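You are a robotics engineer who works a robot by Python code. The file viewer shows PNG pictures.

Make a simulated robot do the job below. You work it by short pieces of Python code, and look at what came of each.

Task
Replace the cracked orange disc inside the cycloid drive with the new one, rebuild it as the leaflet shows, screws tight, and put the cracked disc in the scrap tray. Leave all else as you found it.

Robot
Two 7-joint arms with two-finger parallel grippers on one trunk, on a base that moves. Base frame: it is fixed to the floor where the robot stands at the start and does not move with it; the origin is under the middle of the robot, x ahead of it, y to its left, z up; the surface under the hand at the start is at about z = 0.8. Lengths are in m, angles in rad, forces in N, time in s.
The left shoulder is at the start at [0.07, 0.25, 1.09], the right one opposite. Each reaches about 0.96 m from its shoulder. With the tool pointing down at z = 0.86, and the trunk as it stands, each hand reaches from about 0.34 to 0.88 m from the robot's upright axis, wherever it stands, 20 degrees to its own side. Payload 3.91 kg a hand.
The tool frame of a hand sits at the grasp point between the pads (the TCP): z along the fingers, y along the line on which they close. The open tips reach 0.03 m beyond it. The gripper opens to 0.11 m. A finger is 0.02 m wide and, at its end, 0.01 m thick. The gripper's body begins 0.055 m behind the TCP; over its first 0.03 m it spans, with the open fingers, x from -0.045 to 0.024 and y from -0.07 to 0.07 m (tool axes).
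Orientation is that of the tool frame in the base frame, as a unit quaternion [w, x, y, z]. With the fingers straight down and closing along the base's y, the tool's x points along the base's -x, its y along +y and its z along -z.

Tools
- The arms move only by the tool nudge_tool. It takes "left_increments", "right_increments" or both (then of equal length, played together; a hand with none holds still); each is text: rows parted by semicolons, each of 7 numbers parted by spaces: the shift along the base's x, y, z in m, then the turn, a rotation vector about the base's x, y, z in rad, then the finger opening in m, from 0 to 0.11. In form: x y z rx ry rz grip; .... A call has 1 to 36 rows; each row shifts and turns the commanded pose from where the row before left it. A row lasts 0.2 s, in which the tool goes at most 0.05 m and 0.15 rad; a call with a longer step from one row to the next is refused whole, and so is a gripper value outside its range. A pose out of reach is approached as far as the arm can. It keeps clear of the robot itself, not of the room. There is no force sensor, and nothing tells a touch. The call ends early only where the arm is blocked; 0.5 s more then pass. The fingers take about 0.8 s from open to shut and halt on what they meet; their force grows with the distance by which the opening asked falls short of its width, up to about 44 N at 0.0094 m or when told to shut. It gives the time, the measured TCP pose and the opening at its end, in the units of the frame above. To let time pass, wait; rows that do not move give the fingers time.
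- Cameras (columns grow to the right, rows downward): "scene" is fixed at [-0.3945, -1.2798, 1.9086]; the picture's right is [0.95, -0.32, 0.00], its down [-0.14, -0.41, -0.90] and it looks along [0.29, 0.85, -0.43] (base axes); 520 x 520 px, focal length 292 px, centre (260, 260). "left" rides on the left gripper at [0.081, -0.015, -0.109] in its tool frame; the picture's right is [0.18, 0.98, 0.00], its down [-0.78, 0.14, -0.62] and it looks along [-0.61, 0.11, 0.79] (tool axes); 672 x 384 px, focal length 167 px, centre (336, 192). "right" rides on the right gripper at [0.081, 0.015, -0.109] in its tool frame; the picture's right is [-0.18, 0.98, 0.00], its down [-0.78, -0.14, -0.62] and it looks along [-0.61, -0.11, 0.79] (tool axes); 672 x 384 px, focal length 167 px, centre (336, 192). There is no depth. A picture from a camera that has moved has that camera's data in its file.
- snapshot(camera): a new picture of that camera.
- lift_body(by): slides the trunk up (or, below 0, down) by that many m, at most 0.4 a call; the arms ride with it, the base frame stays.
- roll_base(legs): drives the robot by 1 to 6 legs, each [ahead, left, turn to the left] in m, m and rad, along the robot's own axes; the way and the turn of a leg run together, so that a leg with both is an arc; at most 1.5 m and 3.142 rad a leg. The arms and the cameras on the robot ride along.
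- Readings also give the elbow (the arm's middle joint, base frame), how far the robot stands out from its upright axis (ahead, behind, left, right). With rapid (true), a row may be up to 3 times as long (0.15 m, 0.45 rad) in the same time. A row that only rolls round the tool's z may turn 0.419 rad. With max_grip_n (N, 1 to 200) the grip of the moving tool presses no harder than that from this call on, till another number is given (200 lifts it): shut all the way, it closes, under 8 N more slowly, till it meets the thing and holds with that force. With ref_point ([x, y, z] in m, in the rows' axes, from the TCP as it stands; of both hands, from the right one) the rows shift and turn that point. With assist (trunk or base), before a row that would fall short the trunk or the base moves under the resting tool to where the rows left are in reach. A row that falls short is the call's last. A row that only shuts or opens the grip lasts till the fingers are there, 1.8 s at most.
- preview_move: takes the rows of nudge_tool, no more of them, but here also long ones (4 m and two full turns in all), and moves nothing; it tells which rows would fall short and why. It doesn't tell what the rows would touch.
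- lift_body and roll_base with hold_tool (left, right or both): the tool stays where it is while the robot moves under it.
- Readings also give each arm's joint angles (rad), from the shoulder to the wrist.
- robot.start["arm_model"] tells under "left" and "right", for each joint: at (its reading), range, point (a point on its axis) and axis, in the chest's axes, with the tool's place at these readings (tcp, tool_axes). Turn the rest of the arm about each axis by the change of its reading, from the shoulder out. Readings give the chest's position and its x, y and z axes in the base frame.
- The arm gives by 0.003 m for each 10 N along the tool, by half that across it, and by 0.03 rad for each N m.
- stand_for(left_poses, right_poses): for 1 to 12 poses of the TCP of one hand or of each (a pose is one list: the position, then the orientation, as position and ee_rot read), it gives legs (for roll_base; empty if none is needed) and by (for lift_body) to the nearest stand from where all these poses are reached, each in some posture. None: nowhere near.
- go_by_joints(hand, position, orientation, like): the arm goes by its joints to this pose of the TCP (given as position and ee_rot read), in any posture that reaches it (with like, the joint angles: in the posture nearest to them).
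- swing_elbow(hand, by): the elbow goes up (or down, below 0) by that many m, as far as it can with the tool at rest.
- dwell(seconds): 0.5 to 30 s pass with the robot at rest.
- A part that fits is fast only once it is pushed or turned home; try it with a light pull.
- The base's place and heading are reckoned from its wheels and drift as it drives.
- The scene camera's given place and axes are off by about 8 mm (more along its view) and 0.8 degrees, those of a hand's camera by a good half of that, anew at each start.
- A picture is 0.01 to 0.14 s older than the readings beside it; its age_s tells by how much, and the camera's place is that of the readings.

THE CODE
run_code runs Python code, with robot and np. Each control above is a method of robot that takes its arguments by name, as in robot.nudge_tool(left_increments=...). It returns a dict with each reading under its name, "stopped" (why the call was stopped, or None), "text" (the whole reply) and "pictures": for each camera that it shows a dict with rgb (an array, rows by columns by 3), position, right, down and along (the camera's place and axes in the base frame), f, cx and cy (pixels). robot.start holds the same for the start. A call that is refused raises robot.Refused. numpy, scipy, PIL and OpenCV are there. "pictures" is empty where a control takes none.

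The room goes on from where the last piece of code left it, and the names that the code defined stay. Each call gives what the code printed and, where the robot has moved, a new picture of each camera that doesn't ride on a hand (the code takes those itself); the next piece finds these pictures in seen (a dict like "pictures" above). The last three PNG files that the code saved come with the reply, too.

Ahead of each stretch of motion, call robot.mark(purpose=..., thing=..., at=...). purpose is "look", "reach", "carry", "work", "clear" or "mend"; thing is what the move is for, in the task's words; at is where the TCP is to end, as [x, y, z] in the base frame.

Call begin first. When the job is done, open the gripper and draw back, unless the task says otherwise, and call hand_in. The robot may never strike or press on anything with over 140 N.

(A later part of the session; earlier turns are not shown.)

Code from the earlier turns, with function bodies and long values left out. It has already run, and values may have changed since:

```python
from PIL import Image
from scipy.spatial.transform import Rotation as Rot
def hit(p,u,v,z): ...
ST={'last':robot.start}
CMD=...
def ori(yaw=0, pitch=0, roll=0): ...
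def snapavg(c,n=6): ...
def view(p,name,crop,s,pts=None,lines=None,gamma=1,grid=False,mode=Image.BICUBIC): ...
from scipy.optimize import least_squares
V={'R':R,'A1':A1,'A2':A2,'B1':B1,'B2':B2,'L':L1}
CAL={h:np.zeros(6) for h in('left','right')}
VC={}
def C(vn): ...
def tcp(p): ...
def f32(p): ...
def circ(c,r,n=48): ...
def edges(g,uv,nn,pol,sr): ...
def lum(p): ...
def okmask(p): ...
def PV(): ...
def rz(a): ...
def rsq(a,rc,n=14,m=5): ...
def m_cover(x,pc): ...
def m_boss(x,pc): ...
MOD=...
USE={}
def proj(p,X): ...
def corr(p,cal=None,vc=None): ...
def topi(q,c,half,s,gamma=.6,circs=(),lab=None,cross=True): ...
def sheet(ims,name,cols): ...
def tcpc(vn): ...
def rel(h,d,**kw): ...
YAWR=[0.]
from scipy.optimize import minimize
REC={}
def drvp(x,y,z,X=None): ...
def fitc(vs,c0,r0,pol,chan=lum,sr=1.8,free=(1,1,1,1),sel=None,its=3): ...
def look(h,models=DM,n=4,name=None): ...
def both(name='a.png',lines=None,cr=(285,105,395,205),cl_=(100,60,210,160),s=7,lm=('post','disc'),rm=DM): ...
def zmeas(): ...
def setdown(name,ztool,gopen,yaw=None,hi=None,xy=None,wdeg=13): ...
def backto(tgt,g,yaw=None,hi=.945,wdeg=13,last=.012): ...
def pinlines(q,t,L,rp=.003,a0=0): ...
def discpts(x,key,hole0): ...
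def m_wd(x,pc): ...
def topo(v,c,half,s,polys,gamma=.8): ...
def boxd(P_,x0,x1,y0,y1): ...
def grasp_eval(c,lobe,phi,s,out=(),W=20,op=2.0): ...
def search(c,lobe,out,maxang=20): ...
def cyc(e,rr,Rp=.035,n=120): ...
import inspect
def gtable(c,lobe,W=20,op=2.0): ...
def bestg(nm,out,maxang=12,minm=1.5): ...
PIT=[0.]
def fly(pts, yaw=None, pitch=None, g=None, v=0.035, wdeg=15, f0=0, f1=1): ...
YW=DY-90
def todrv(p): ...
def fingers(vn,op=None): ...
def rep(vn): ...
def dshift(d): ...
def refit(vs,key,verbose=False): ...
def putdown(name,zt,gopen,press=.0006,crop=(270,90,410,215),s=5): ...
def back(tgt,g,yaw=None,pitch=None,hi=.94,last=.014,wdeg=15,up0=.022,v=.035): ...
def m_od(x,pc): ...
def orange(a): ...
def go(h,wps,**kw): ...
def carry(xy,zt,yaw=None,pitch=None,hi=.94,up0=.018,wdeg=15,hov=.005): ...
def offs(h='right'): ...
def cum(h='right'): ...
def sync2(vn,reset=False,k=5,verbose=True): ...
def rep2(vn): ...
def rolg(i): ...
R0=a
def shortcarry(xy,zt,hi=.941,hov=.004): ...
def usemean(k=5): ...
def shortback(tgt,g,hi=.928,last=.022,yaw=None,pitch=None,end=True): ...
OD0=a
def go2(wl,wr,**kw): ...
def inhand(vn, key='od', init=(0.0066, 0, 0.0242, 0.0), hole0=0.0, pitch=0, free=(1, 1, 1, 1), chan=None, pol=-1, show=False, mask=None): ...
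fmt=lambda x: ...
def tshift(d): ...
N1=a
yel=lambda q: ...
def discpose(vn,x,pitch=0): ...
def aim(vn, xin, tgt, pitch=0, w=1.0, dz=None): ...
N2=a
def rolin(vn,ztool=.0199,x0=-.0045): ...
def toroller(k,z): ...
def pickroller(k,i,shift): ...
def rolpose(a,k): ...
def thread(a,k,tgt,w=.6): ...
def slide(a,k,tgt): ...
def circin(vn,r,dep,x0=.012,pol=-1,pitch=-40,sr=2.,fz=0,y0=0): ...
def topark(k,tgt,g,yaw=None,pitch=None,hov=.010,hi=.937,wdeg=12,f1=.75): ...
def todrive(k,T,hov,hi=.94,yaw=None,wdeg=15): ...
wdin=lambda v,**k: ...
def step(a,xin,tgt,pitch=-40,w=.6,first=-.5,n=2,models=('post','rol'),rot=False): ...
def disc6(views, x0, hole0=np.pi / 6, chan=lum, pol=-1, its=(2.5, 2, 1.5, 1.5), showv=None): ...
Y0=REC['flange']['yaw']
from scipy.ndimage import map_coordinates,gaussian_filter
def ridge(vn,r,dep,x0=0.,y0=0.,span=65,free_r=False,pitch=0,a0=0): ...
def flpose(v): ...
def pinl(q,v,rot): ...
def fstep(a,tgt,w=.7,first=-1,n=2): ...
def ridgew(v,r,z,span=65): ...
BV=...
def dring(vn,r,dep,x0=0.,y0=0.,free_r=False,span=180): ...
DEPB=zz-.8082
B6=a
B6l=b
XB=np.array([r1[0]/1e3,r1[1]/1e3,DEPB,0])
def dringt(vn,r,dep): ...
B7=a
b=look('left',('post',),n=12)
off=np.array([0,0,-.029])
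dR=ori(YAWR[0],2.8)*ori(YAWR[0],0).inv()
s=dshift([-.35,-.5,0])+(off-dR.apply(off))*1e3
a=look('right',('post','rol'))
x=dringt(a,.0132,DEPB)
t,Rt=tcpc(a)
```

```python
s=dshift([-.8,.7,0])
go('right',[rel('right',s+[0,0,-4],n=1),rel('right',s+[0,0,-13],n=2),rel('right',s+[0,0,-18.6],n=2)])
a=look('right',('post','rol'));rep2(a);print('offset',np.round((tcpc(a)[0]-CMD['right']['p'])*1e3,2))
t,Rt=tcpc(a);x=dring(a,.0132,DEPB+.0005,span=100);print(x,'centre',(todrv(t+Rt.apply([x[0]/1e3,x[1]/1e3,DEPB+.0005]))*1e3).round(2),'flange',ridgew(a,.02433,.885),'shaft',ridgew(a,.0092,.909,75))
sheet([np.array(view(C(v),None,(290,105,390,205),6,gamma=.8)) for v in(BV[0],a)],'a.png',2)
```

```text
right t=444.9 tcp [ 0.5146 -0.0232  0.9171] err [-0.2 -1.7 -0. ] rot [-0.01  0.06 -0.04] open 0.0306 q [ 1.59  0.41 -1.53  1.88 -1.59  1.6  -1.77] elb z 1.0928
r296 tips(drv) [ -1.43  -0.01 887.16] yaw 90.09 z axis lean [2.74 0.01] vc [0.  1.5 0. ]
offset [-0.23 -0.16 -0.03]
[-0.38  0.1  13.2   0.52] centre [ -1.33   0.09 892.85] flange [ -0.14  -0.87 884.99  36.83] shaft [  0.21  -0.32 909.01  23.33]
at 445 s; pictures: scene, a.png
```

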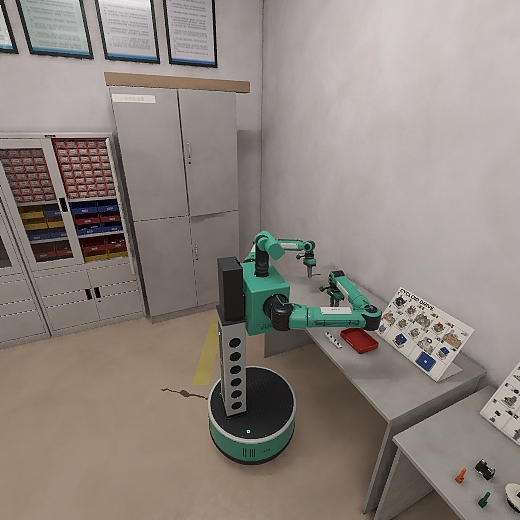

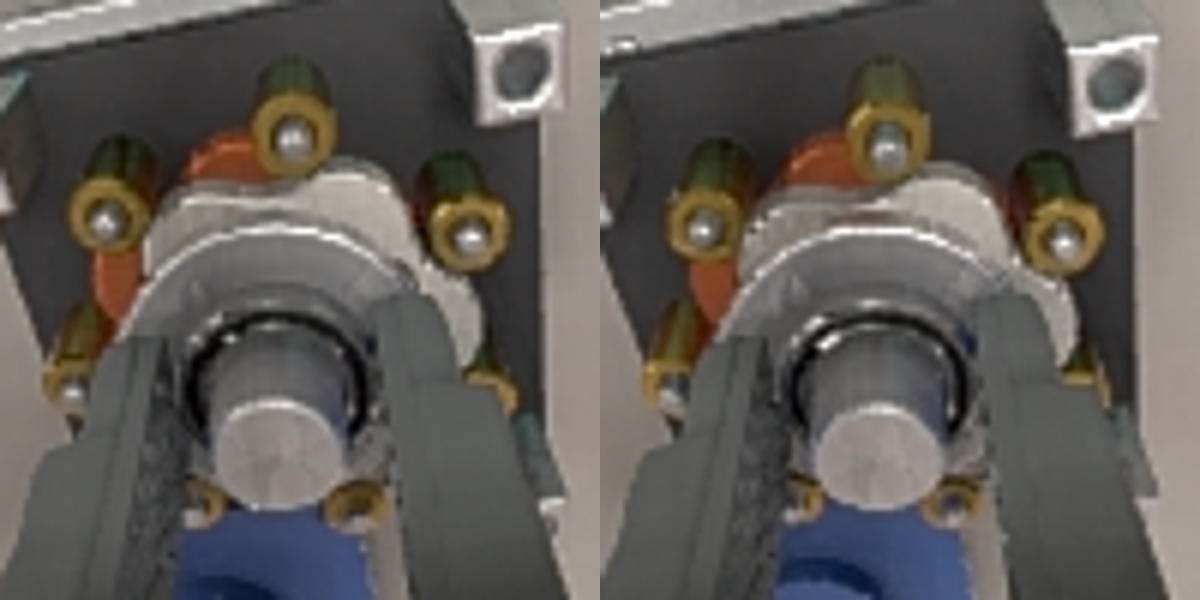

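```python
go('right',[rel('right',dshift([.4,.3,-.6]),n=1)],quiet=True)
robot.mark(purpose='clear',thing='bearing',at=list(CMD['right']['p']+[0,0,.03]))
PIT[0]=0
go('right',[dict(g=.040,n=1),rel('right',[0,0,10],n=1),rel('right',[1.3,0,30],R=ori(YAWR[0]),n=2)],quiet=True)
a=look('right',('post','rol'));b=look('left',('post',));sync2(a);B9,B9l=a,b
t,Rt=tcpc(a);c0=Rt.inv().apply(drvp(0,0,.8925)-t);x=dring(a,.0132,c0[2],c0[0],c0[1],span=100)
print('bearing',(todrv(t+Rt.apply([x[0]/1e3,x[1]/1e3,c0[2]]))*1e3).round(2),'flange',ridgew(a,.02433,.885),'shaft',ridgew(a,.0092,.909,75))
view(C(a),'a.png',(280,80,400,195),8,gamma=.8)
view(C(b),'b.png',(55,55,165,155),9,gamma=.7,lines=[proj(C(b),drvp(0,0,z)+circ([0,0,0],r,40)) for z,r in((.885,.0243),(.8925,.0132),(.909,.0095))])
CV=[REC['cover']['seat'][0]]+[u_[1] for u_ in REC['cover']['up']]+[REC['cover']['park']['v'],REC['cover']['park']['open']]
sheet([np.array(view(V[v],None,(255,80,425,225),3,gamma=.7)) for v in CV],'c.png',3)
for v in CV[:3]: rep2(v)
print([ (v,USE[v],np.round(np.array(V[v]['read']['right_position'])*1e3,1),np.round(tcp(V[v])[0]*1e3,1)) for v in CV])
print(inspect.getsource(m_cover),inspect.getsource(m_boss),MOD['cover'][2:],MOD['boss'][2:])
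```

```text
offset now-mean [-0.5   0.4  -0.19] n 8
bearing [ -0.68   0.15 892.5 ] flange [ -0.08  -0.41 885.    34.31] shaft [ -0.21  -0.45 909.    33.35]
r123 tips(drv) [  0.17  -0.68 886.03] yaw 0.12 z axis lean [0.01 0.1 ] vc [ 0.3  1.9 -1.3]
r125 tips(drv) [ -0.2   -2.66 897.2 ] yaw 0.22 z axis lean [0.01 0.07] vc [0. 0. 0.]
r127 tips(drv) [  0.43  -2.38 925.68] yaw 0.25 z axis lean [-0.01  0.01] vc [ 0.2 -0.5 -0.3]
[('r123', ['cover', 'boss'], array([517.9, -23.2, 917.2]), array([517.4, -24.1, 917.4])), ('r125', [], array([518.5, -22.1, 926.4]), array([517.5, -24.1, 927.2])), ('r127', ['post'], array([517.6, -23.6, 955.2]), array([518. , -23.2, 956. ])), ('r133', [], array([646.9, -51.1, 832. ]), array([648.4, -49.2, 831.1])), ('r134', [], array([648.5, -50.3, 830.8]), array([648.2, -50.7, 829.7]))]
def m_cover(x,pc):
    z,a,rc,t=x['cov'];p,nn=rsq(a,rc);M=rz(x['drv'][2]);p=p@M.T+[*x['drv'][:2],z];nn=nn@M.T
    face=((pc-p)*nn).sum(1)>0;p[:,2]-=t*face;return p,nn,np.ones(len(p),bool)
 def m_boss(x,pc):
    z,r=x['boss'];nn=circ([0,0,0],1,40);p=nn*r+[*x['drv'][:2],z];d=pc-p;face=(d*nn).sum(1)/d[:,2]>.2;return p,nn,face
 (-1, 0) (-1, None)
at 447 s; pictures: scene, a.png, b.png, c.png
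```

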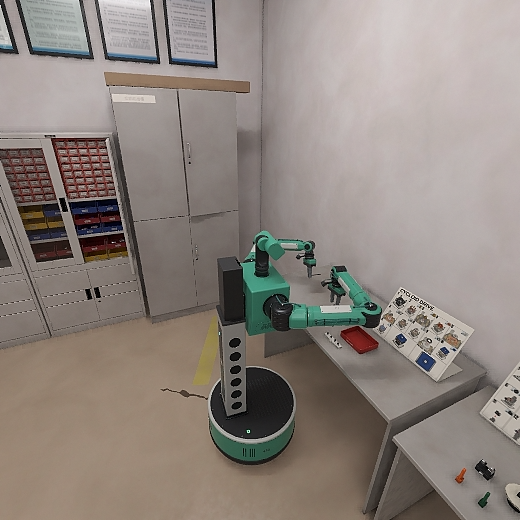

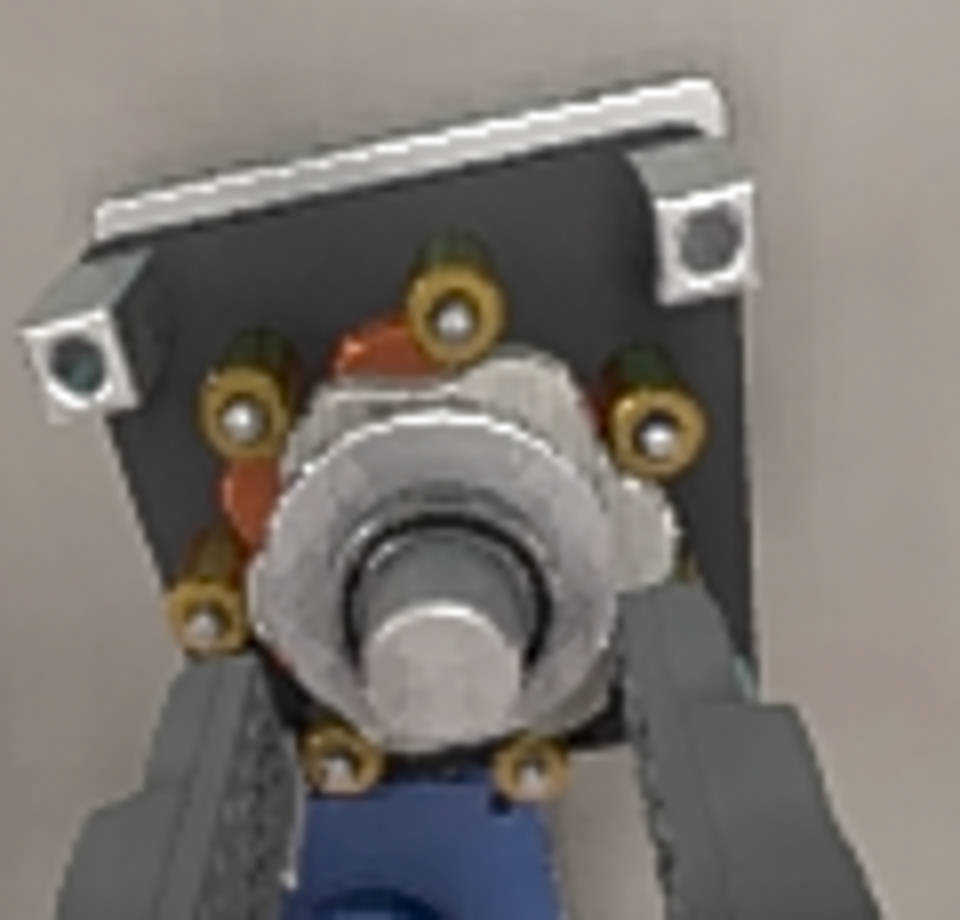

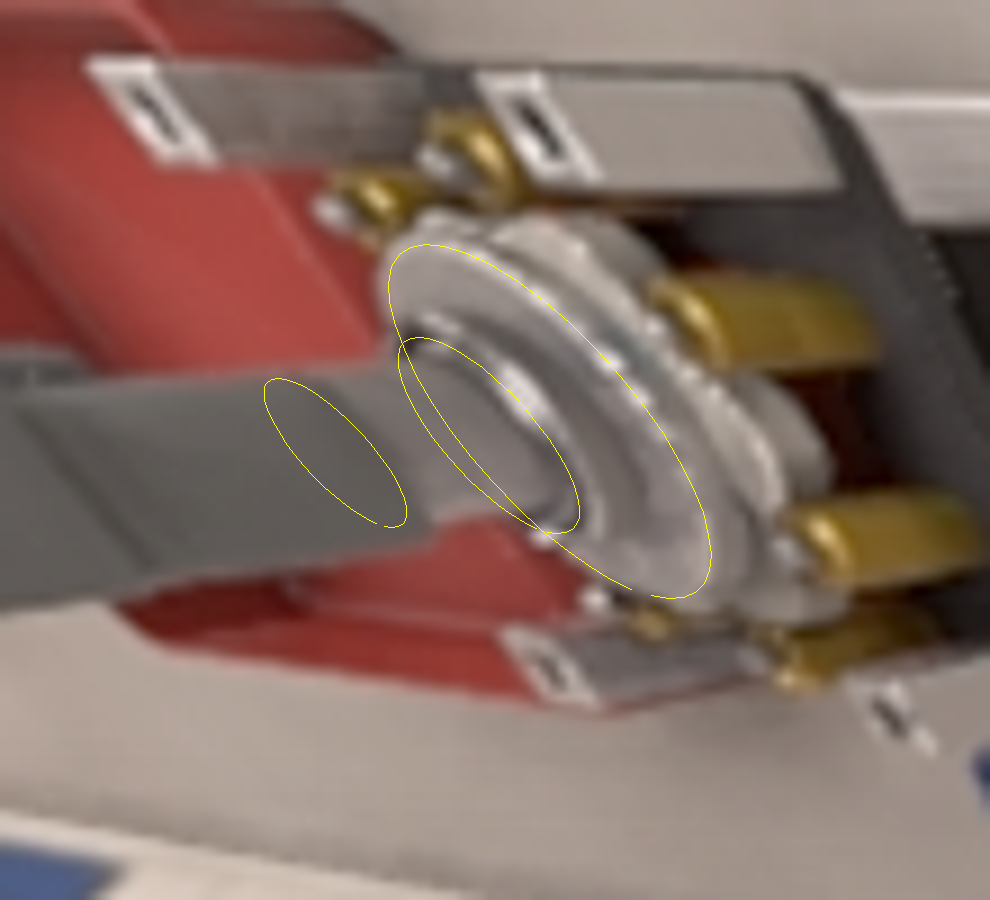

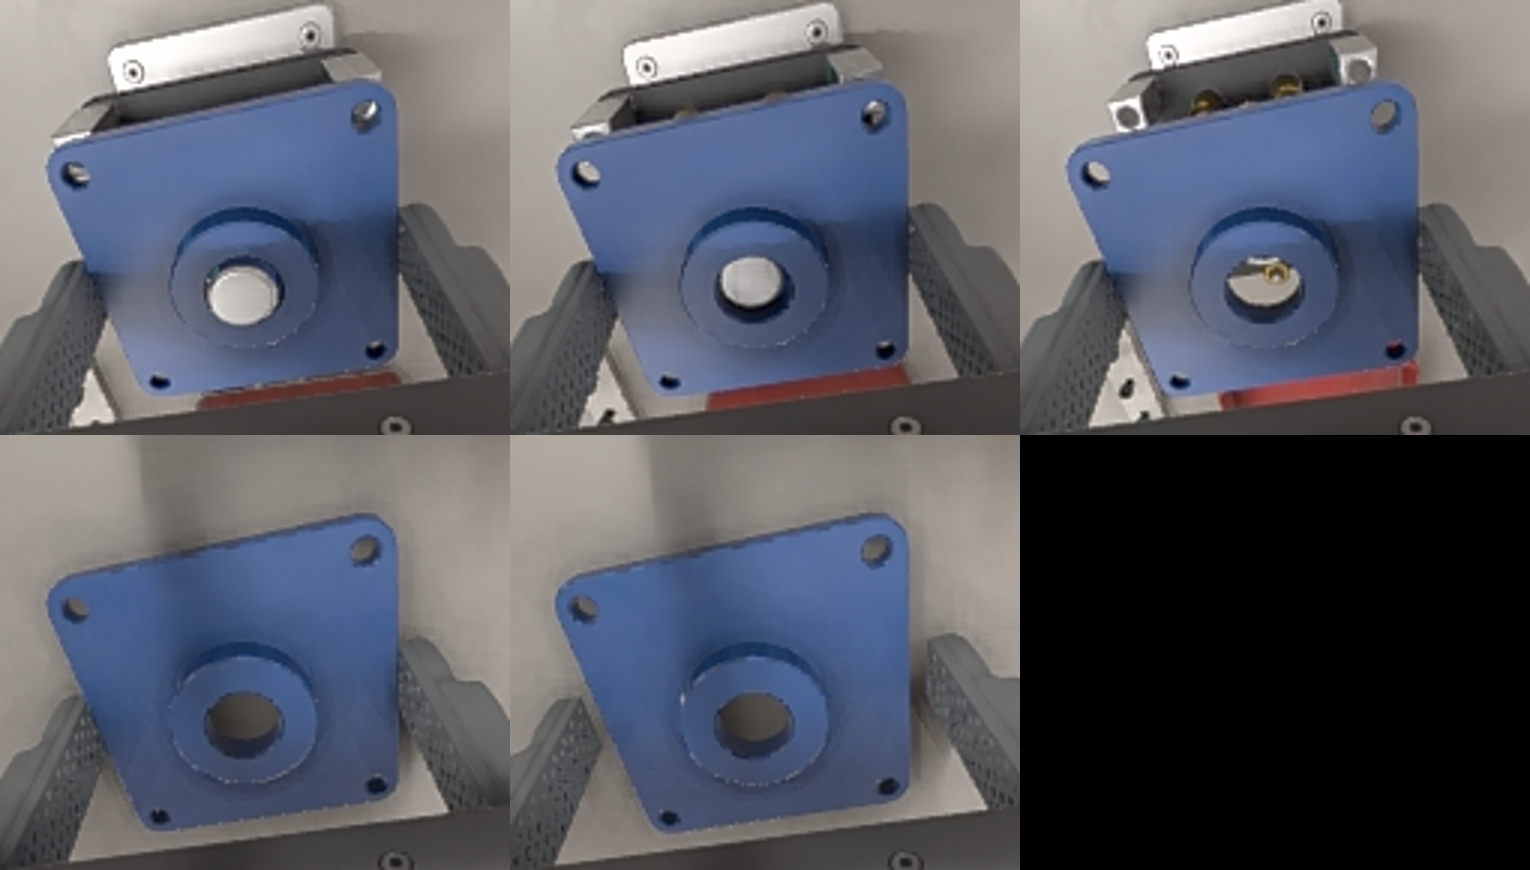

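```python
vs_=[R0,'r195','r198','r203','r204','r207',OD0,'r213',N1,N2,'r226','r227','r228']
sheet([topi(C(v),drvp(0,.04,.8045),.065,4300,gamma=1) for v in(OD0,'r213','r204','r195')],'a.png',2)
# bolt centres: darkest spot near the guess, then triangulate
def darkspot(q,uv,rad=3):
    g=gaussian_filter(lum(q),.8);u0,v0=int(uv[0]),int(uv[1]);sub=g[v0-rad:v0+rad+1,u0-rad:u0+rad+1];j,i=np.unravel_index(sub.argmin(),sub.shape)
    o=minimize(lambda z:map_coordinates(g,[[z[1]],[z[0]]],order=3)[0],[u0-rad+i,v0-rad+j],method='Nelder-Mead',options=dict(xatol=.01,initial_simplex=np.array([[0,0],[.5,0],[0,.5]])+[u0-rad+i,v0-rad+j]));return o.x+.5
q=C(OD0);G=[hit(q,255+u_/7,70+v_/7,.805) for u_,v_ in((308,190),(736,93))];print([todrv(g_).round(4) for g_ in G])
BOLT=[]
for g_ in G:
    ob=[(v,darkspot(C(v),proj(C(v),np.array([g_]))[0])) for v in vs_]
    o=least_squares(lambda P_:np.concatenate([proj(C(v),P_[None])[0]-uv for v,uv in ob]),g_,loss='soft_l1',f_scale=.3,x_scale=1e-3);BOLT.append(o.x);print(todrv(o.x).round(4),np.round(o.fun.reshape(-1,2).T,2))
```

```text
[array([-0.036 ,  0.0445,  0.805 ]), array([0.0353, 0.0448, 0.805 ])]
[-0.0381  0.0419  0.7977] [[ 0.02 -5.63 -2.21  0.24 -2.96  0.44 -3.21  0.42 -0.12  0.27  0.11  0.09  0.37]
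 [-1.34 -0.87 -0.29 -1.17 -0.88 -0.13 -2.93  1.53  1.56  1.73  1.69  1.65  1.25]]
[0.0352 0.0444 0.8077] [[-0.4  -0.09 -4.33 -0.47  0.2  -0.18  0.03  0.07  0.27  0.22  0.1   0.03  0.34]
 [-2.44  0.3  -2.16 -2.72  0.53 -1.46  0.21  0.18 -0.03  0.14  0.17  0.14 -0.07]]
at 447 s; pictures: a.png
```

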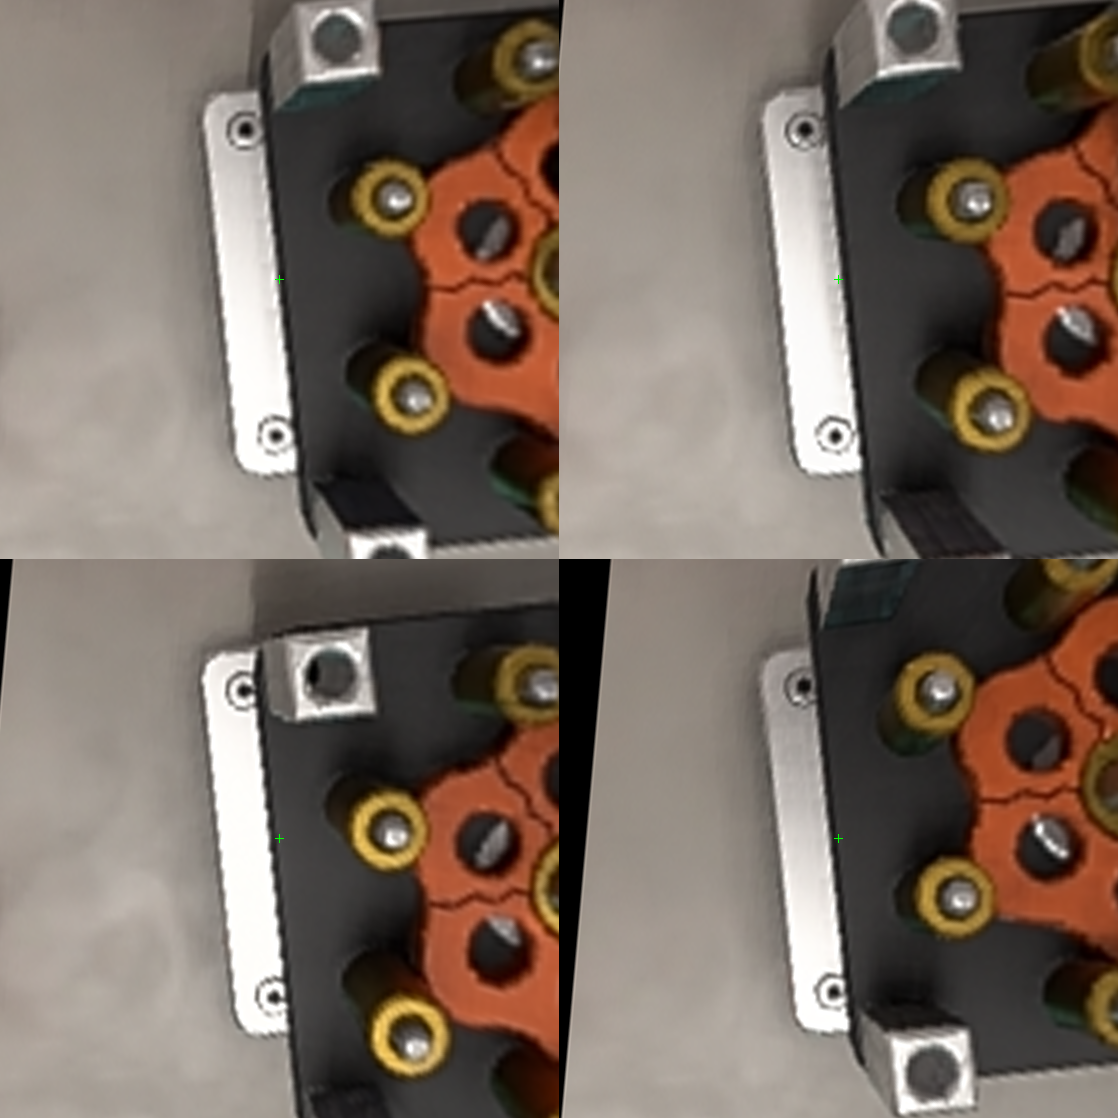

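```python
def darkspot(q,uv,rad=2):
    g0=lum(q);g=gaussian_filter(g0,.8)-gaussian_filter(g0,1.4);u0,v0=int(uv[0]),int(uv[1]);sub=g[v0-rad:v0+rad+1,u0-rad:u0+rad+1];j,i=np.unravel_index(sub.argmin(),sub.shape)
    g=g[v0-10:v0+11,u0-10:u0+11]
    o=minimize(lambda z:map_coordinates(g,[[z[1]],[z[0]]],order=3)[0],[10-rad+i,10-rad+j],method='Nelder-Mead',options=dict(xatol=.01,initial_simplex=np.array([[0,0],[.5,0],[0,.5]])+[10-rad+i,10-rad+j]));return o.x+.5+[u0-10,v0-10]
def bolts(v,z=.8065):
    q=C(v);out=[]
    for sx in(-1,1):
        g_=drvp(sx*.0355-.0003,.0446,z);uv=darkspot(q,proj(q,g_[None])[0]);out.append(todrv(hit(q,uv[0],uv[1],z))[:2]*1e3)
    return np.array(out)
for v in vs_+CV[:3]:
    b_=bolts(v);print(v,b_.round(2).ravel(),'mid',b_.mean(0).round(2),'span',round(b_[1,0]-b_[0,0],2))
```

```text
r193 [-35.54  45.01  35.45  45.01] mid [-0.04 45.01] span 70.99
r195 [-35.3   44.92  35.49  44.77] mid [ 0.09 44.85] span 70.78
r198 [-35.29  45.19  35.45  45.03] mid [ 0.08 45.11] span 70.74
r203 [-35.89  45.1   34.96  45.07] mid [-0.47 45.09] span 70.86
r204 [-35.94  45.16  35.01  45.07] mid [-0.47 45.11] span 70.95
r207 [-36.02  45.08  34.92  44.91] mid [-0.55 44.99] span 70.94
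r211 [-35.73  44.66  35.13  44.58] mid [-0.3  44.62] span 70.85
r213 [-35.74  44.59  35.22  44.54] mid [-0.26 44.57] span 70.95
r224 [-35.54  44.5   34.93  44.45] mid [-0.31 44.47] span 70.47
r231 [-35.81  44.76  34.99  44.55] mid [-0.41 44.65] span 70.8
r226 [-35.59  44.71  35.11  44.57] mid [-0.24 44.64] span 70.7
r227 [-35.59  44.65  35.19  44.5 ] mid [-0.2  44.58] span 70.77
r228 [-35.89  44.36  34.85  44.4 ] mid [-0.52 44.38] span 70.75
r123 [-35.65  46.42  34.66  46.29] mid [-0.49 46.35] span 70.31
r125 [-36.61  44.23  34.    44.17] mid [-1.3 44.2] span 70.62
r127 [-35.39  44.43  35.18  44.49] mid [-0.11 44.46] span 70.57
at 447 s; pictures: none, as the robot has not moved
```

```python
blue=MOD['cover'][1];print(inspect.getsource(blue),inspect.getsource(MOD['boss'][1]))
def coverin(vn,x0=(0,0,.0215,0),free=(1,1,1,1),show=False,q=None,frame=None,crop=(255,80,425,225),s=6):
    # cover in the hand frame: centre of its top face, and turn
    if q is None: q=corr(V[vn],CAL['right'],np.zeros(6));t,Rt=tcp(V[vn])
    else: t,Rt=frame
    z,a_,rc,th=PV()['cov'];p,nn=rsq(a_,rc,24,6);u=circ([0,0,0],1,16);ub=circ([0,0,0],1,40);pc=Rt.inv().apply(q['position']-t)
    x=np.r_[x0,0.].astype(float);img=blue(f32(q));imb=MOD['boss'][1](f32(q))
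    def pts(x):
        M=rz(x[3]);P_=(p+nn*x[4])@M.T+x[:3];N_=nn@M.T;P_[:,2]+=th*(((pc-P_)*N_).sum(1)>0)
        B_=ub*.02168+x[:3]-[0,0,.0089];d=pc-B_;m=(d*ub).sum(1)/-d[:,2]>.2
        return t+Rt.apply(P_),Rt.apply(N_),t+Rt.apply(B_),Rt.apply(ub),m
    sc=np.array([1e-3,1e-3,1e-3,1e-2,1e-3])
    for sr in(3.5,2,1.5,1.5):
        P_,N_,B_,NB,m=pts(x);A=[];B=[];W=[]
        for j,(PP,NN,im_,mm) in enumerate(((P_,N_,img,1),(B_,NB,imb,m))):
            uv=proj(q,PP);tg=proj(q,PP+np.cross([0,0,1],NN)*1e-4)-uv;n2=np.c_[tg[:,1],-tg[:,0]];n2/=np.linalg.norm(n2,axis=1)[:,None]
            n2*=np.sign(((proj(q,PP+NN*1e-4)-uv)*n2).sum(1))[:,None]
            d,w=edges(im_,uv,n2,-1,sr);w=np.maximum(np.minimum(w,np.percentile(w,70)),0);w=w/w.max()*mm*okmask(q)(uv)*(1 if j==0 else .3)
            A.append(np.stack([((proj(q,pts(x+np.eye(5)[i]*sc)[2*j])-uv)*n2).sum(1) for i in range(5)],1));B.append(d);W.append(w)
        A=np.vstack(A);B=np.concatenate(B);W=np.concatenate(W);ww=W
        for k in range(8):
            dx=np.linalg.solve(A.T@(A*ww[:,None])+np.diag([1e-3 if f_ else 1e8 for f_ in (*free,0)]),A.T@(ww*B));e_=B-A@dx;ww=W/(1+(e_/.3)**2)
        x=x+dx*sc
    if show: return x,np.array(view(q,None,crop,s,gamma=.8,lines=[proj(q,pts(x)[0]),proj(q,pts(x)[2])]))
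    return x
for v in CV:
    x=coverin(v,x0=(0,0,.0225,0,)) ;print(v,fmt(x))
x,im=coverin(CV[0],x0=(0,0,.0225,0),show=True);Image.fromarray(im).save('a.png')
b0=REC['cover']['seat'][1];print(USE[b0],VC[b0]*1e3)
view(C(b0),'b.png',(110,50,220,160),9,gamma=.6)
```

```text
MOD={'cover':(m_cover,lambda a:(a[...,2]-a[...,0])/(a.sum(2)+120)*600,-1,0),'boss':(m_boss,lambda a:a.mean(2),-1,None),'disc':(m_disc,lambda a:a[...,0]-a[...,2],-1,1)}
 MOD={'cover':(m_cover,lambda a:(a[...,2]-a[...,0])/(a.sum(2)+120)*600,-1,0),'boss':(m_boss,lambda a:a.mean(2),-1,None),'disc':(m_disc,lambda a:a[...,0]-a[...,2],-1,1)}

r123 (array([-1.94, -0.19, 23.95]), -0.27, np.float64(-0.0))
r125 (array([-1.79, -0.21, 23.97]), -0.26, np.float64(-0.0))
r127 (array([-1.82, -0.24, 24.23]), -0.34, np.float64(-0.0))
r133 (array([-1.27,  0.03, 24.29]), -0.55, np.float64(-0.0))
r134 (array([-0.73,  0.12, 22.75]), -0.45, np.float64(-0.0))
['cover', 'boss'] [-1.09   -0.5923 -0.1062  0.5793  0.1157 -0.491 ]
at 447 s; pictures: a.png, b.png
```

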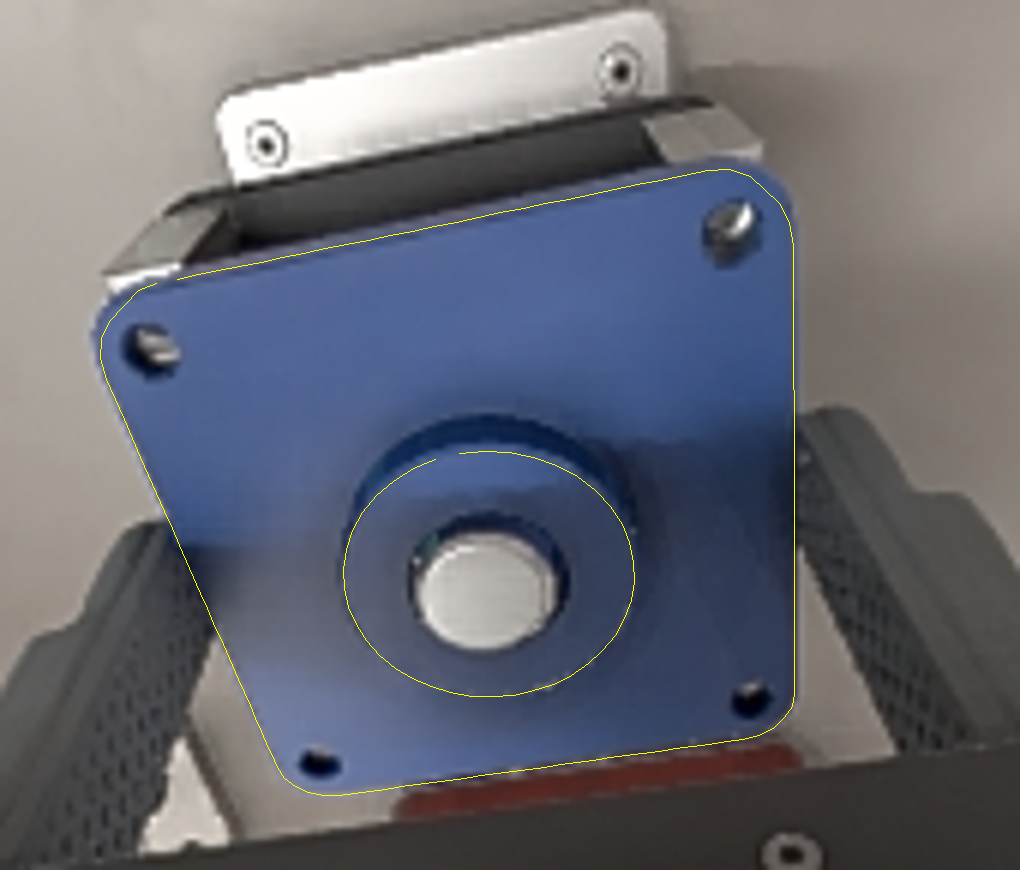

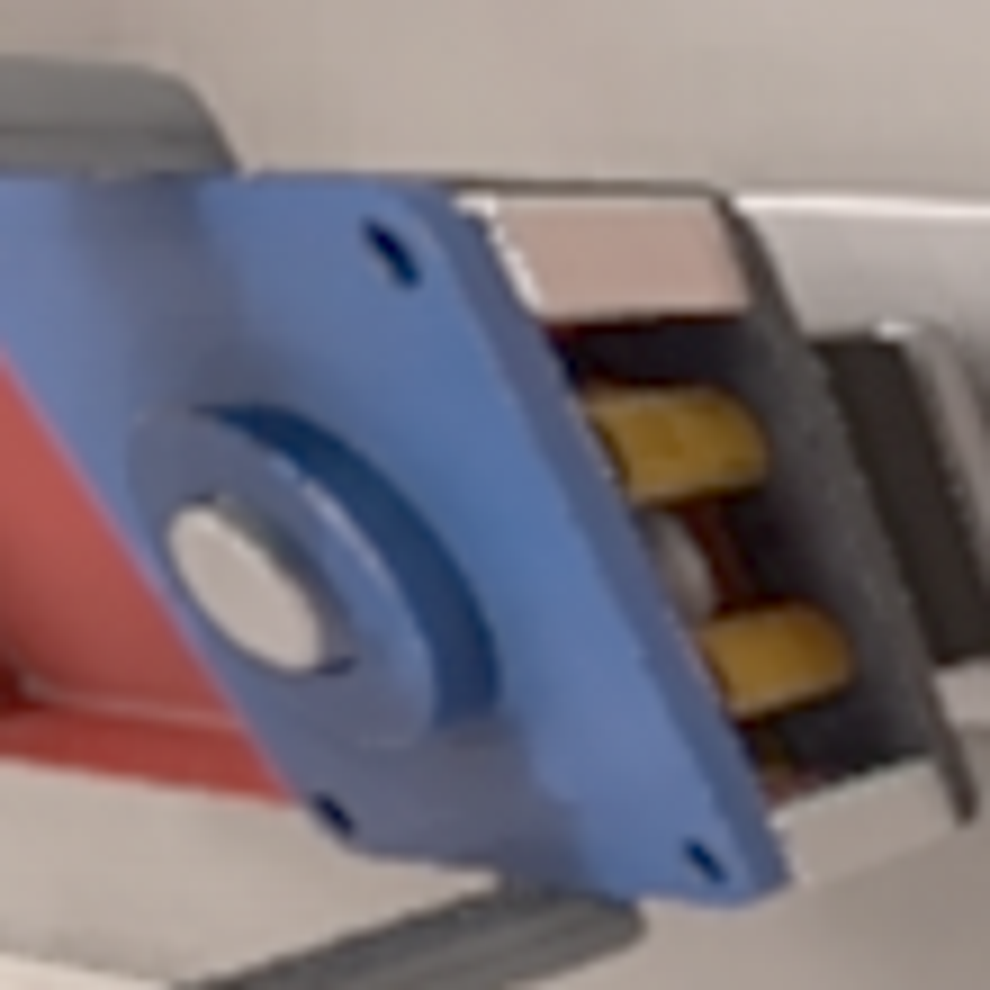

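```python
def holesfit(q,t,Rt,x0,free=(1,1,1,1,1,0,0),up=-1,show=None,b=.03895,sr0=3.):
    # four screw holes of the cover in the frame (t,Rt): x,y,z of the top face, turn, hole radius, tilt x, tilt y
    img=f32(q);img=img[...,2]-.55*img[...,0];u=circ([0,0,0],1,24);cs=np.array([[sx*b,sy*b,0] for sx in(1,-1) for sy in(1,-1)])
    x=np.array(x0,float);sc=np.array([1e-3,1e-3,1e-3,1e-2,1e-3,1e-2,1e-2])
    def pts(x):
        M=Rot.from_rotvec([x[5],x[6],0]).as_matrix()@rz(x[3]);return t+Rt.apply(np.vstack([c_+u*x[4] for c_ in cs])@M.T+x[:3]),Rt.apply(np.vstack([-u]*4)@M.T)
    for sr in(sr0,2,1.3,1.3):
        P_,N_=pts(x);uv=proj(q,P_);tg=proj(q,P_+np.cross([0,0,1],N_)*1e-4)-uv;n2=np.c_[tg[:,1],-tg[:,0]];n2/=np.linalg.norm(n2,axis=1)[:,None]
        n2*=np.sign(((proj(q,P_+N_*1e-4)-uv)*n2).sum(1))[:,None]
        d,w=edges(img,uv,n2,-1,sr);w=np.maximum(np.minimum(w,np.percentile(w,60)),0);w=w/w.max()
        A=np.stack([((proj(q,pts(x+np.eye(7)[i]*sc)[0])-uv)*n2).sum(1) for i in range(7)],1);ww=w
        for k in range(8):
            dx=np.linalg.solve(A.T@(A*ww[:,None])+np.diag([1e-3 if f_ else 1e8 for f_ in free]),A.T@(ww*d));e_=d-A@dx;ww=w/(1+(e_/.35)**2)
        x=x+dx*sc
    if show is not None: show.append(np.array(view(q,None,(255,80,425,225),4,gamma=.8,lines=[proj(q,pts(x)[0][24*k:24*k+24]) for k in range(4)])))
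    return x
f7=lambda x:np.round([x[0]*1e3,x[1]*1e3,x[2]*1e3,np.degrees(x[3]),x[4]*1e3,np.degrees(x[5]),np.degrees(x[6])],2)
def holesin(vn,x0=(0,0,.0225,0,.0032,0,0),**k):
    q=corr(V[vn],CAL['right'],np.zeros(6));t,Rt=tcp(V[vn]);return holesfit(q,t,Rt,x0,**k)
ims=[]
for v in CV: print(v,f7(holesin(v,show=ims)),f7(holesin(v,free=(1,)*7)))
sheet([ims[0],ims[2],ims[3],ims[4]],'a.png',2)
```

```text
r123 [ 0.09  0.07 22.71 -0.56  3.66 -0.   -0.  ] [ 0.09  0.04 22.53 -0.72  3.64 -0.5  -0.47]
r125 [-0.35 -0.12 22.64 -0.39  3.28 -0.    0.  ] [-0.21 -0.16 22.29 -0.44  3.23 -0.38  0.31]
r127 [ 0.12 -0.06 22.48 -0.62  3.49 -0.   -0.  ] [ 0.09 -0.03 22.73 -0.71  3.62 -0.37 -0.62]
r133 [ 0.17  0.14 22.48 -0.61  3.57 -0.   -0.  ] [ 0.09  0.04 22.62 -0.76  3.59 -0.43 -0.37]
r134 [ 0.51  0.25 21.54 -0.65  3.65 -0.   -0.  ] [ 0.5   0.16 21.55 -0.85  3.67 -0.74 -0.48]
at 447 s; pictures: a.png
```

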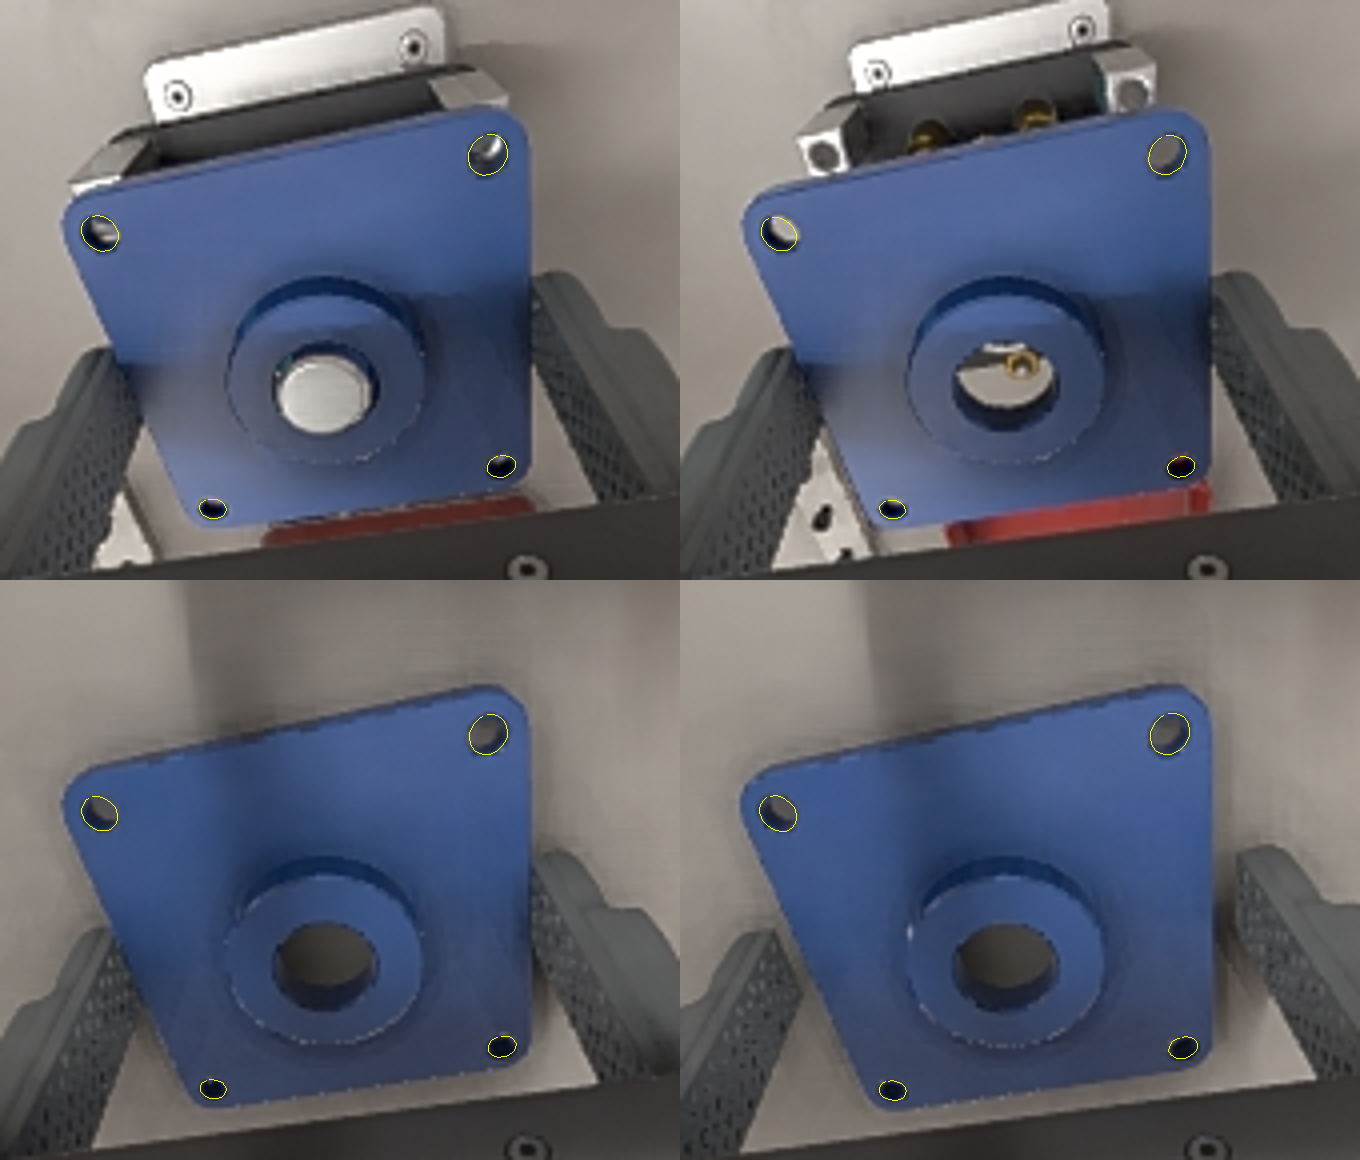

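```python
CP_=np.array([.6478,-.0500,.8308]);p0=CMD['right']['p'].copy()
robot.mark(purpose='reach',thing='cover',at=list(CP_))
wp=fly([np.r_[p0[:2]*.85+CP_[:2]*.15,.95],np.r_[p0[:2]*.25+CP_[:2]*.75,.94],np.r_[CP_[:2],.90],CP_+[0,0,.03]],yaw=Y0+.6,g=.104,v=.033)+[dict(p=CP_+[0,0,.014],n=2)]
go('right',wp,rapid=True)
a=look('right',());ims=[];x=holesin(a,(0,0,zmeas()-.8083,0,.0035,0,0),show=ims);print(zmeas(),f7(x));Image.fromarray(ims[0]).save('a.png')
```

```text
right t=448.8 tcp [ 0.6481 -0.0497  0.8439] err [ 0.3  0.3 -0.9] rot [-0.21  0.05 -0.17] open 0.1036 q [ 1.49  0.35 -1.57  1.42 -1.65  1.53 -2.17] elb z 1.0559
0.8436247069680871 [ 0.95  0.79 34.78 -0.05  3.63 -0.   -0.  ]
at 449 s; pictures: scene, a.png
```

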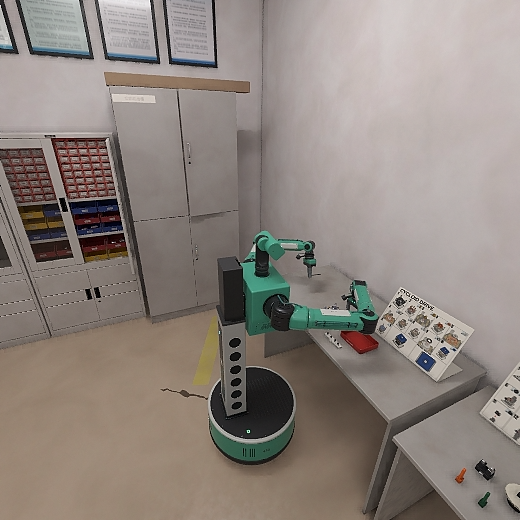

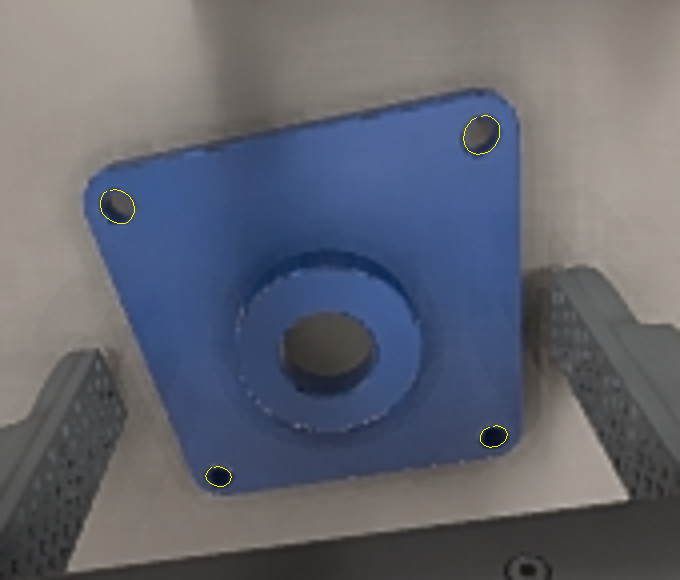

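```python
go('right',[rel('right',tshift([.7,.6,7]),n=1),rel('right',tshift([.7,.6,12]),n=2,g=.100)])
a=look('right',());x=holesin(a,(0,0,.0228,0,.0035,0,0));print(zmeas(),f7(x))
assert abs(x[0])<.002 and abs(x[1])<.002 and x[2]<.0248
go('right',[rel('right',tshift([x[0]*600,x[1]*800,(x[2]-.0228)*700]),g=.086,n=1),dict(n=3)])
a=look('right',());x=holesin(a,(0,0,.0228,0,.0035,0,0));print(zmeas(),f7(x));REC['cover']['pick']=a
assert .091<ST['move']['right_opening']<.096
p0=CMD['right']['p'].copy();T=drvp(0,0,.8943+x[2])
robot.mark(purpose='carry',thing='cover',at=list(T))
up=p0+[0,0,.02];CMD['right']['p']=up
wp=[dict(p=up,n=1)]+fly([p0+[0,0,.08],np.r_[p0[:2]*.85+T[:2]*.15,.95],np.r_[p0[:2]*.4+T[:2]*.6,.962],np.r_[T[:2],.959]],yaw=YW+np.degrees(x[3]),v=.026,wdeg=14,f0=.25)+[dict(p=np.r_[T[:2],.9465],n=2)]
CMD['right']['p']=p0;go('right',wp,rapid=True)
a=look('right',('post',));b=look('left',('post',));rep2(a);sync2(a,True);K6,K6l=a,b
ims=[];XK=holesin(a,(0,0,.0228,0,.0035,0,0),show=ims);print(f7(XK),'bolts',bolts(a).mean(0).round(2),discpose(a,XK).round(2))
view(C(a),'a.png',(255,70,425,225),6,gamma=.8)
view(C(b),'b.png',(35,35,165,165),8,gamma=.7)
```

```text
right t=449.7 tcp [ 0.6475 -0.0494  0.8321] err [ 0.5  0.1 -0.7] rot [-0.32  0.03 -0.12] open 0.0995 q [ 1.47  0.35 -1.58  1.42 -1.66  1.52 -2.17] elb z 1.0454
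0.8314940609733696 [-0.55 -0.13 22.84 -0.09  3.67 -0.   -0.  ]
right t=450.9 tcp [ 0.648  -0.0495  0.8328] err [ 0.6  0.1 -0. ] rot [-0.05  0.03 -0.24] open 0.0931 q [ 1.47  0.35 -1.58  1.43 -1.66  1.51 -2.17] elb z 1.0478
0.8329315681617733 [-0.74  0.09 23.77 -0.12  3.68 -0.   -0.  ]
right t=453.7 tcp [ 0.514  -0.0233  0.9463] err [-3.4 -1.9 -0.2] rot [-0.01 -0.05 -0.22] open 0.0931 q [ 1.65  0.4  -1.52  1.84 -1.48  1.62 -0.22] elb z 1.1205
r302 tips(drv) [ -2.27  -2.05 916.32] yaw -0.33 z axis lean [ 0.06 -0.02] vc [ 1.3 -0.4  0. ]
offset now-mean [0. 0. 0.] n 1
[-0.29  0.12 23.2  -0.15  3.5  -0.    0.  ] bolts [-0.16 44.08] [ -2.16  -2.34 923.12  -0.18]
at 454 s; pictures: scene, a.png, b.png
```

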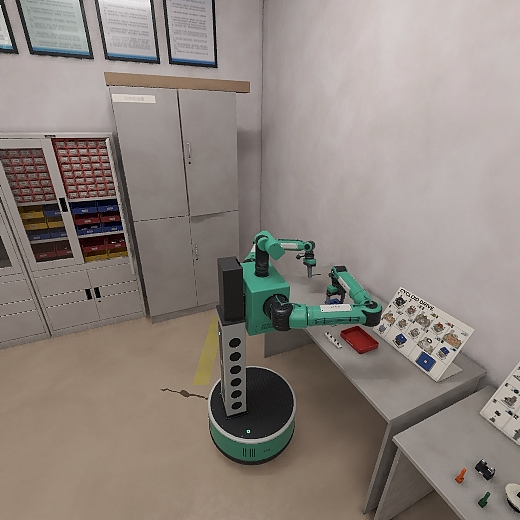

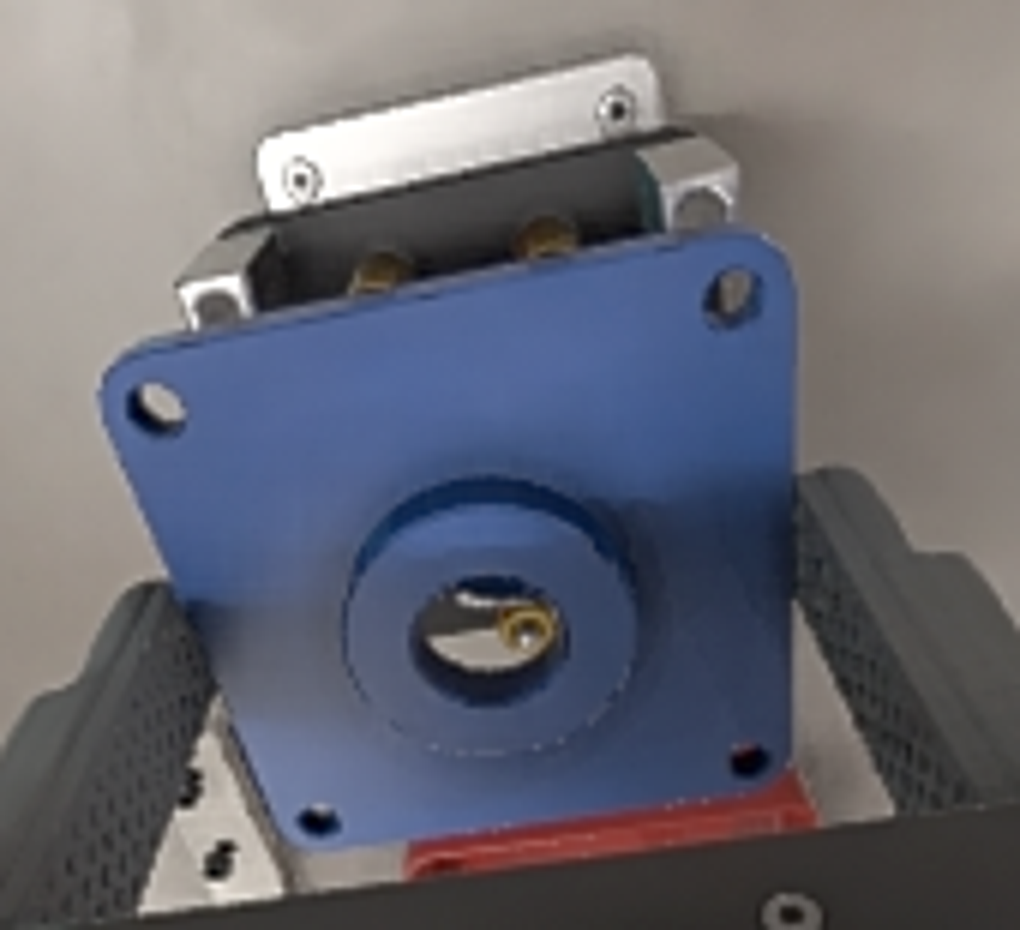

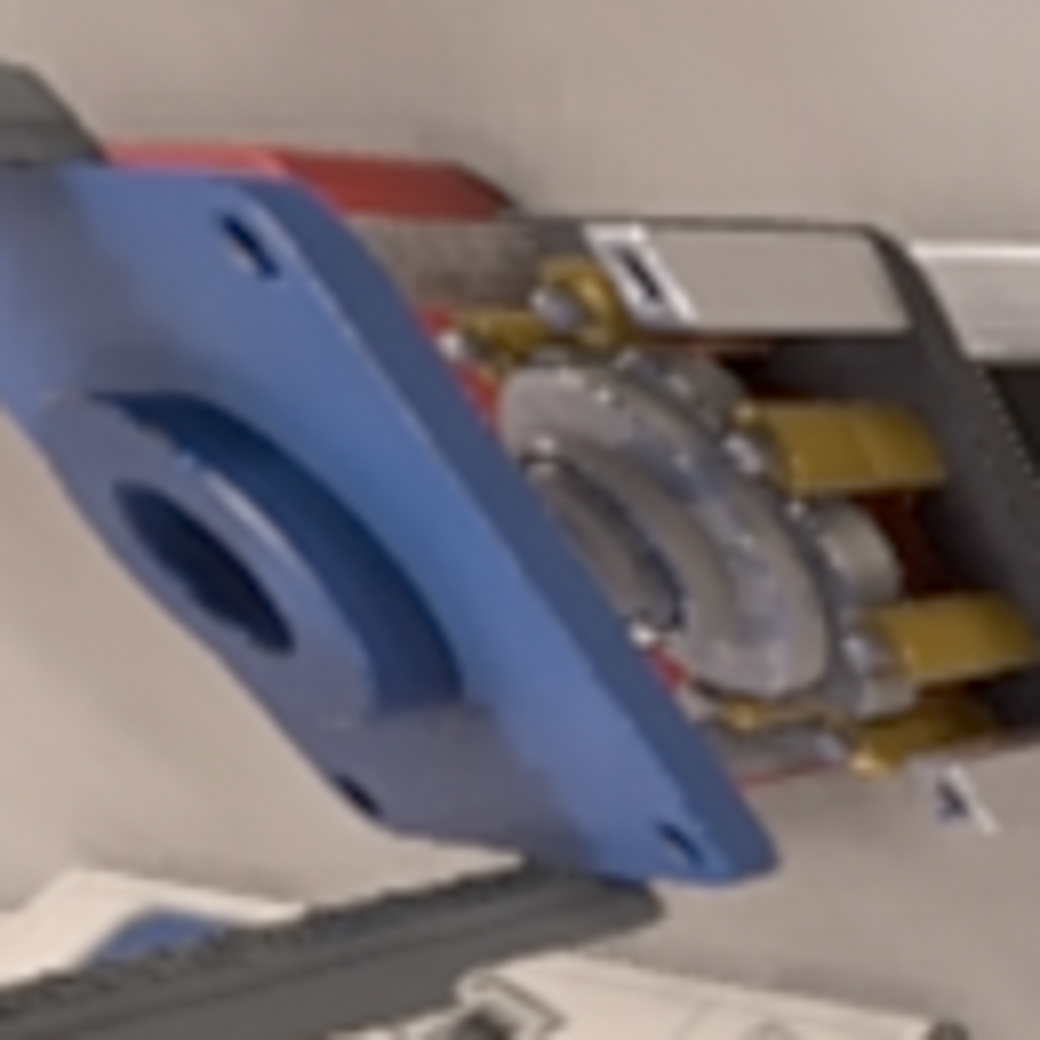

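```python
def fixb(vn):
    VC[vn]=np.zeros(6);VC[vn][2]=(V[vn]['read']['right_position'][2]-tcp(V[vn])[0][2])/2
    for it in range(2):
        m=bolts(vn).mean(0);VC[vn][:3]+=dshift([(-.3-m[0])/1e3,(44.58-m[1])/1e3,0])
    return vn
def lookb(): return fixb(look('right',()))
XK=np.array([-.00045,.0001,.0234,np.radians(-.13)])
fixb(K6);print(discpose(K6,XK).round(2));sync2(K6,True)
def kstep(a,tgt,w=.7,first=-.5,n=2,rot=False):
    s,r_=aim(a,XK,tgt,0,w=w)
    if rot: YAWR[0]+=r_
    go('right',[rel('right',[s[0],s[1],first],R=ori(YAWR[0]),n=1),rel('right',s,n=n)])
    a=lookb();sync2(a);d=discpose(a,XK);print('shift',s.round(2),round(r_,2),'->',d.round(2),'span',np.diff(bolts(a),axis=0).round(2),f7(holesin(a,(0,0,.0234,0,.0035,0,0),free=(1,)*7)));return a,d
a,d=kstep(K6,[-.5,-.2,912.0,0],w=1,first=-4,n=2,rot=True)
b=look('left',('post',))
view(C(a),'a.png',(255,70,425,225),6,gamma=.8)
view(C(b),'b.png',(35,35,165,165),8,gamma=.7)
```

```text
[ -2.3   -2.06 922.61  -0.21]
offset now-mean [0. 0. 0.] n 1
right t=454.7 tcp [ 0.5173 -0.0196  0.9366] err [0.5 1.6 1.2] rot [-0.02 -0.04 -0.41] open 0.0931 q [ 1.64  0.39 -1.54  1.83 -1.5   1.61 -0.22] elb z 1.1107
offset now-mean [0.75 0.42 0.53] n 2
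shift [  1.61   2.03 -10.61] 0.21 -> [  1.06   0.48 913.07  -0.18] span [[70.76 -0.23]] [-0.46 -0.15 23.2  -0.39  3.51 -1.04 -0.28]
at 455 s; pictures: scene, a.png, b.png
```

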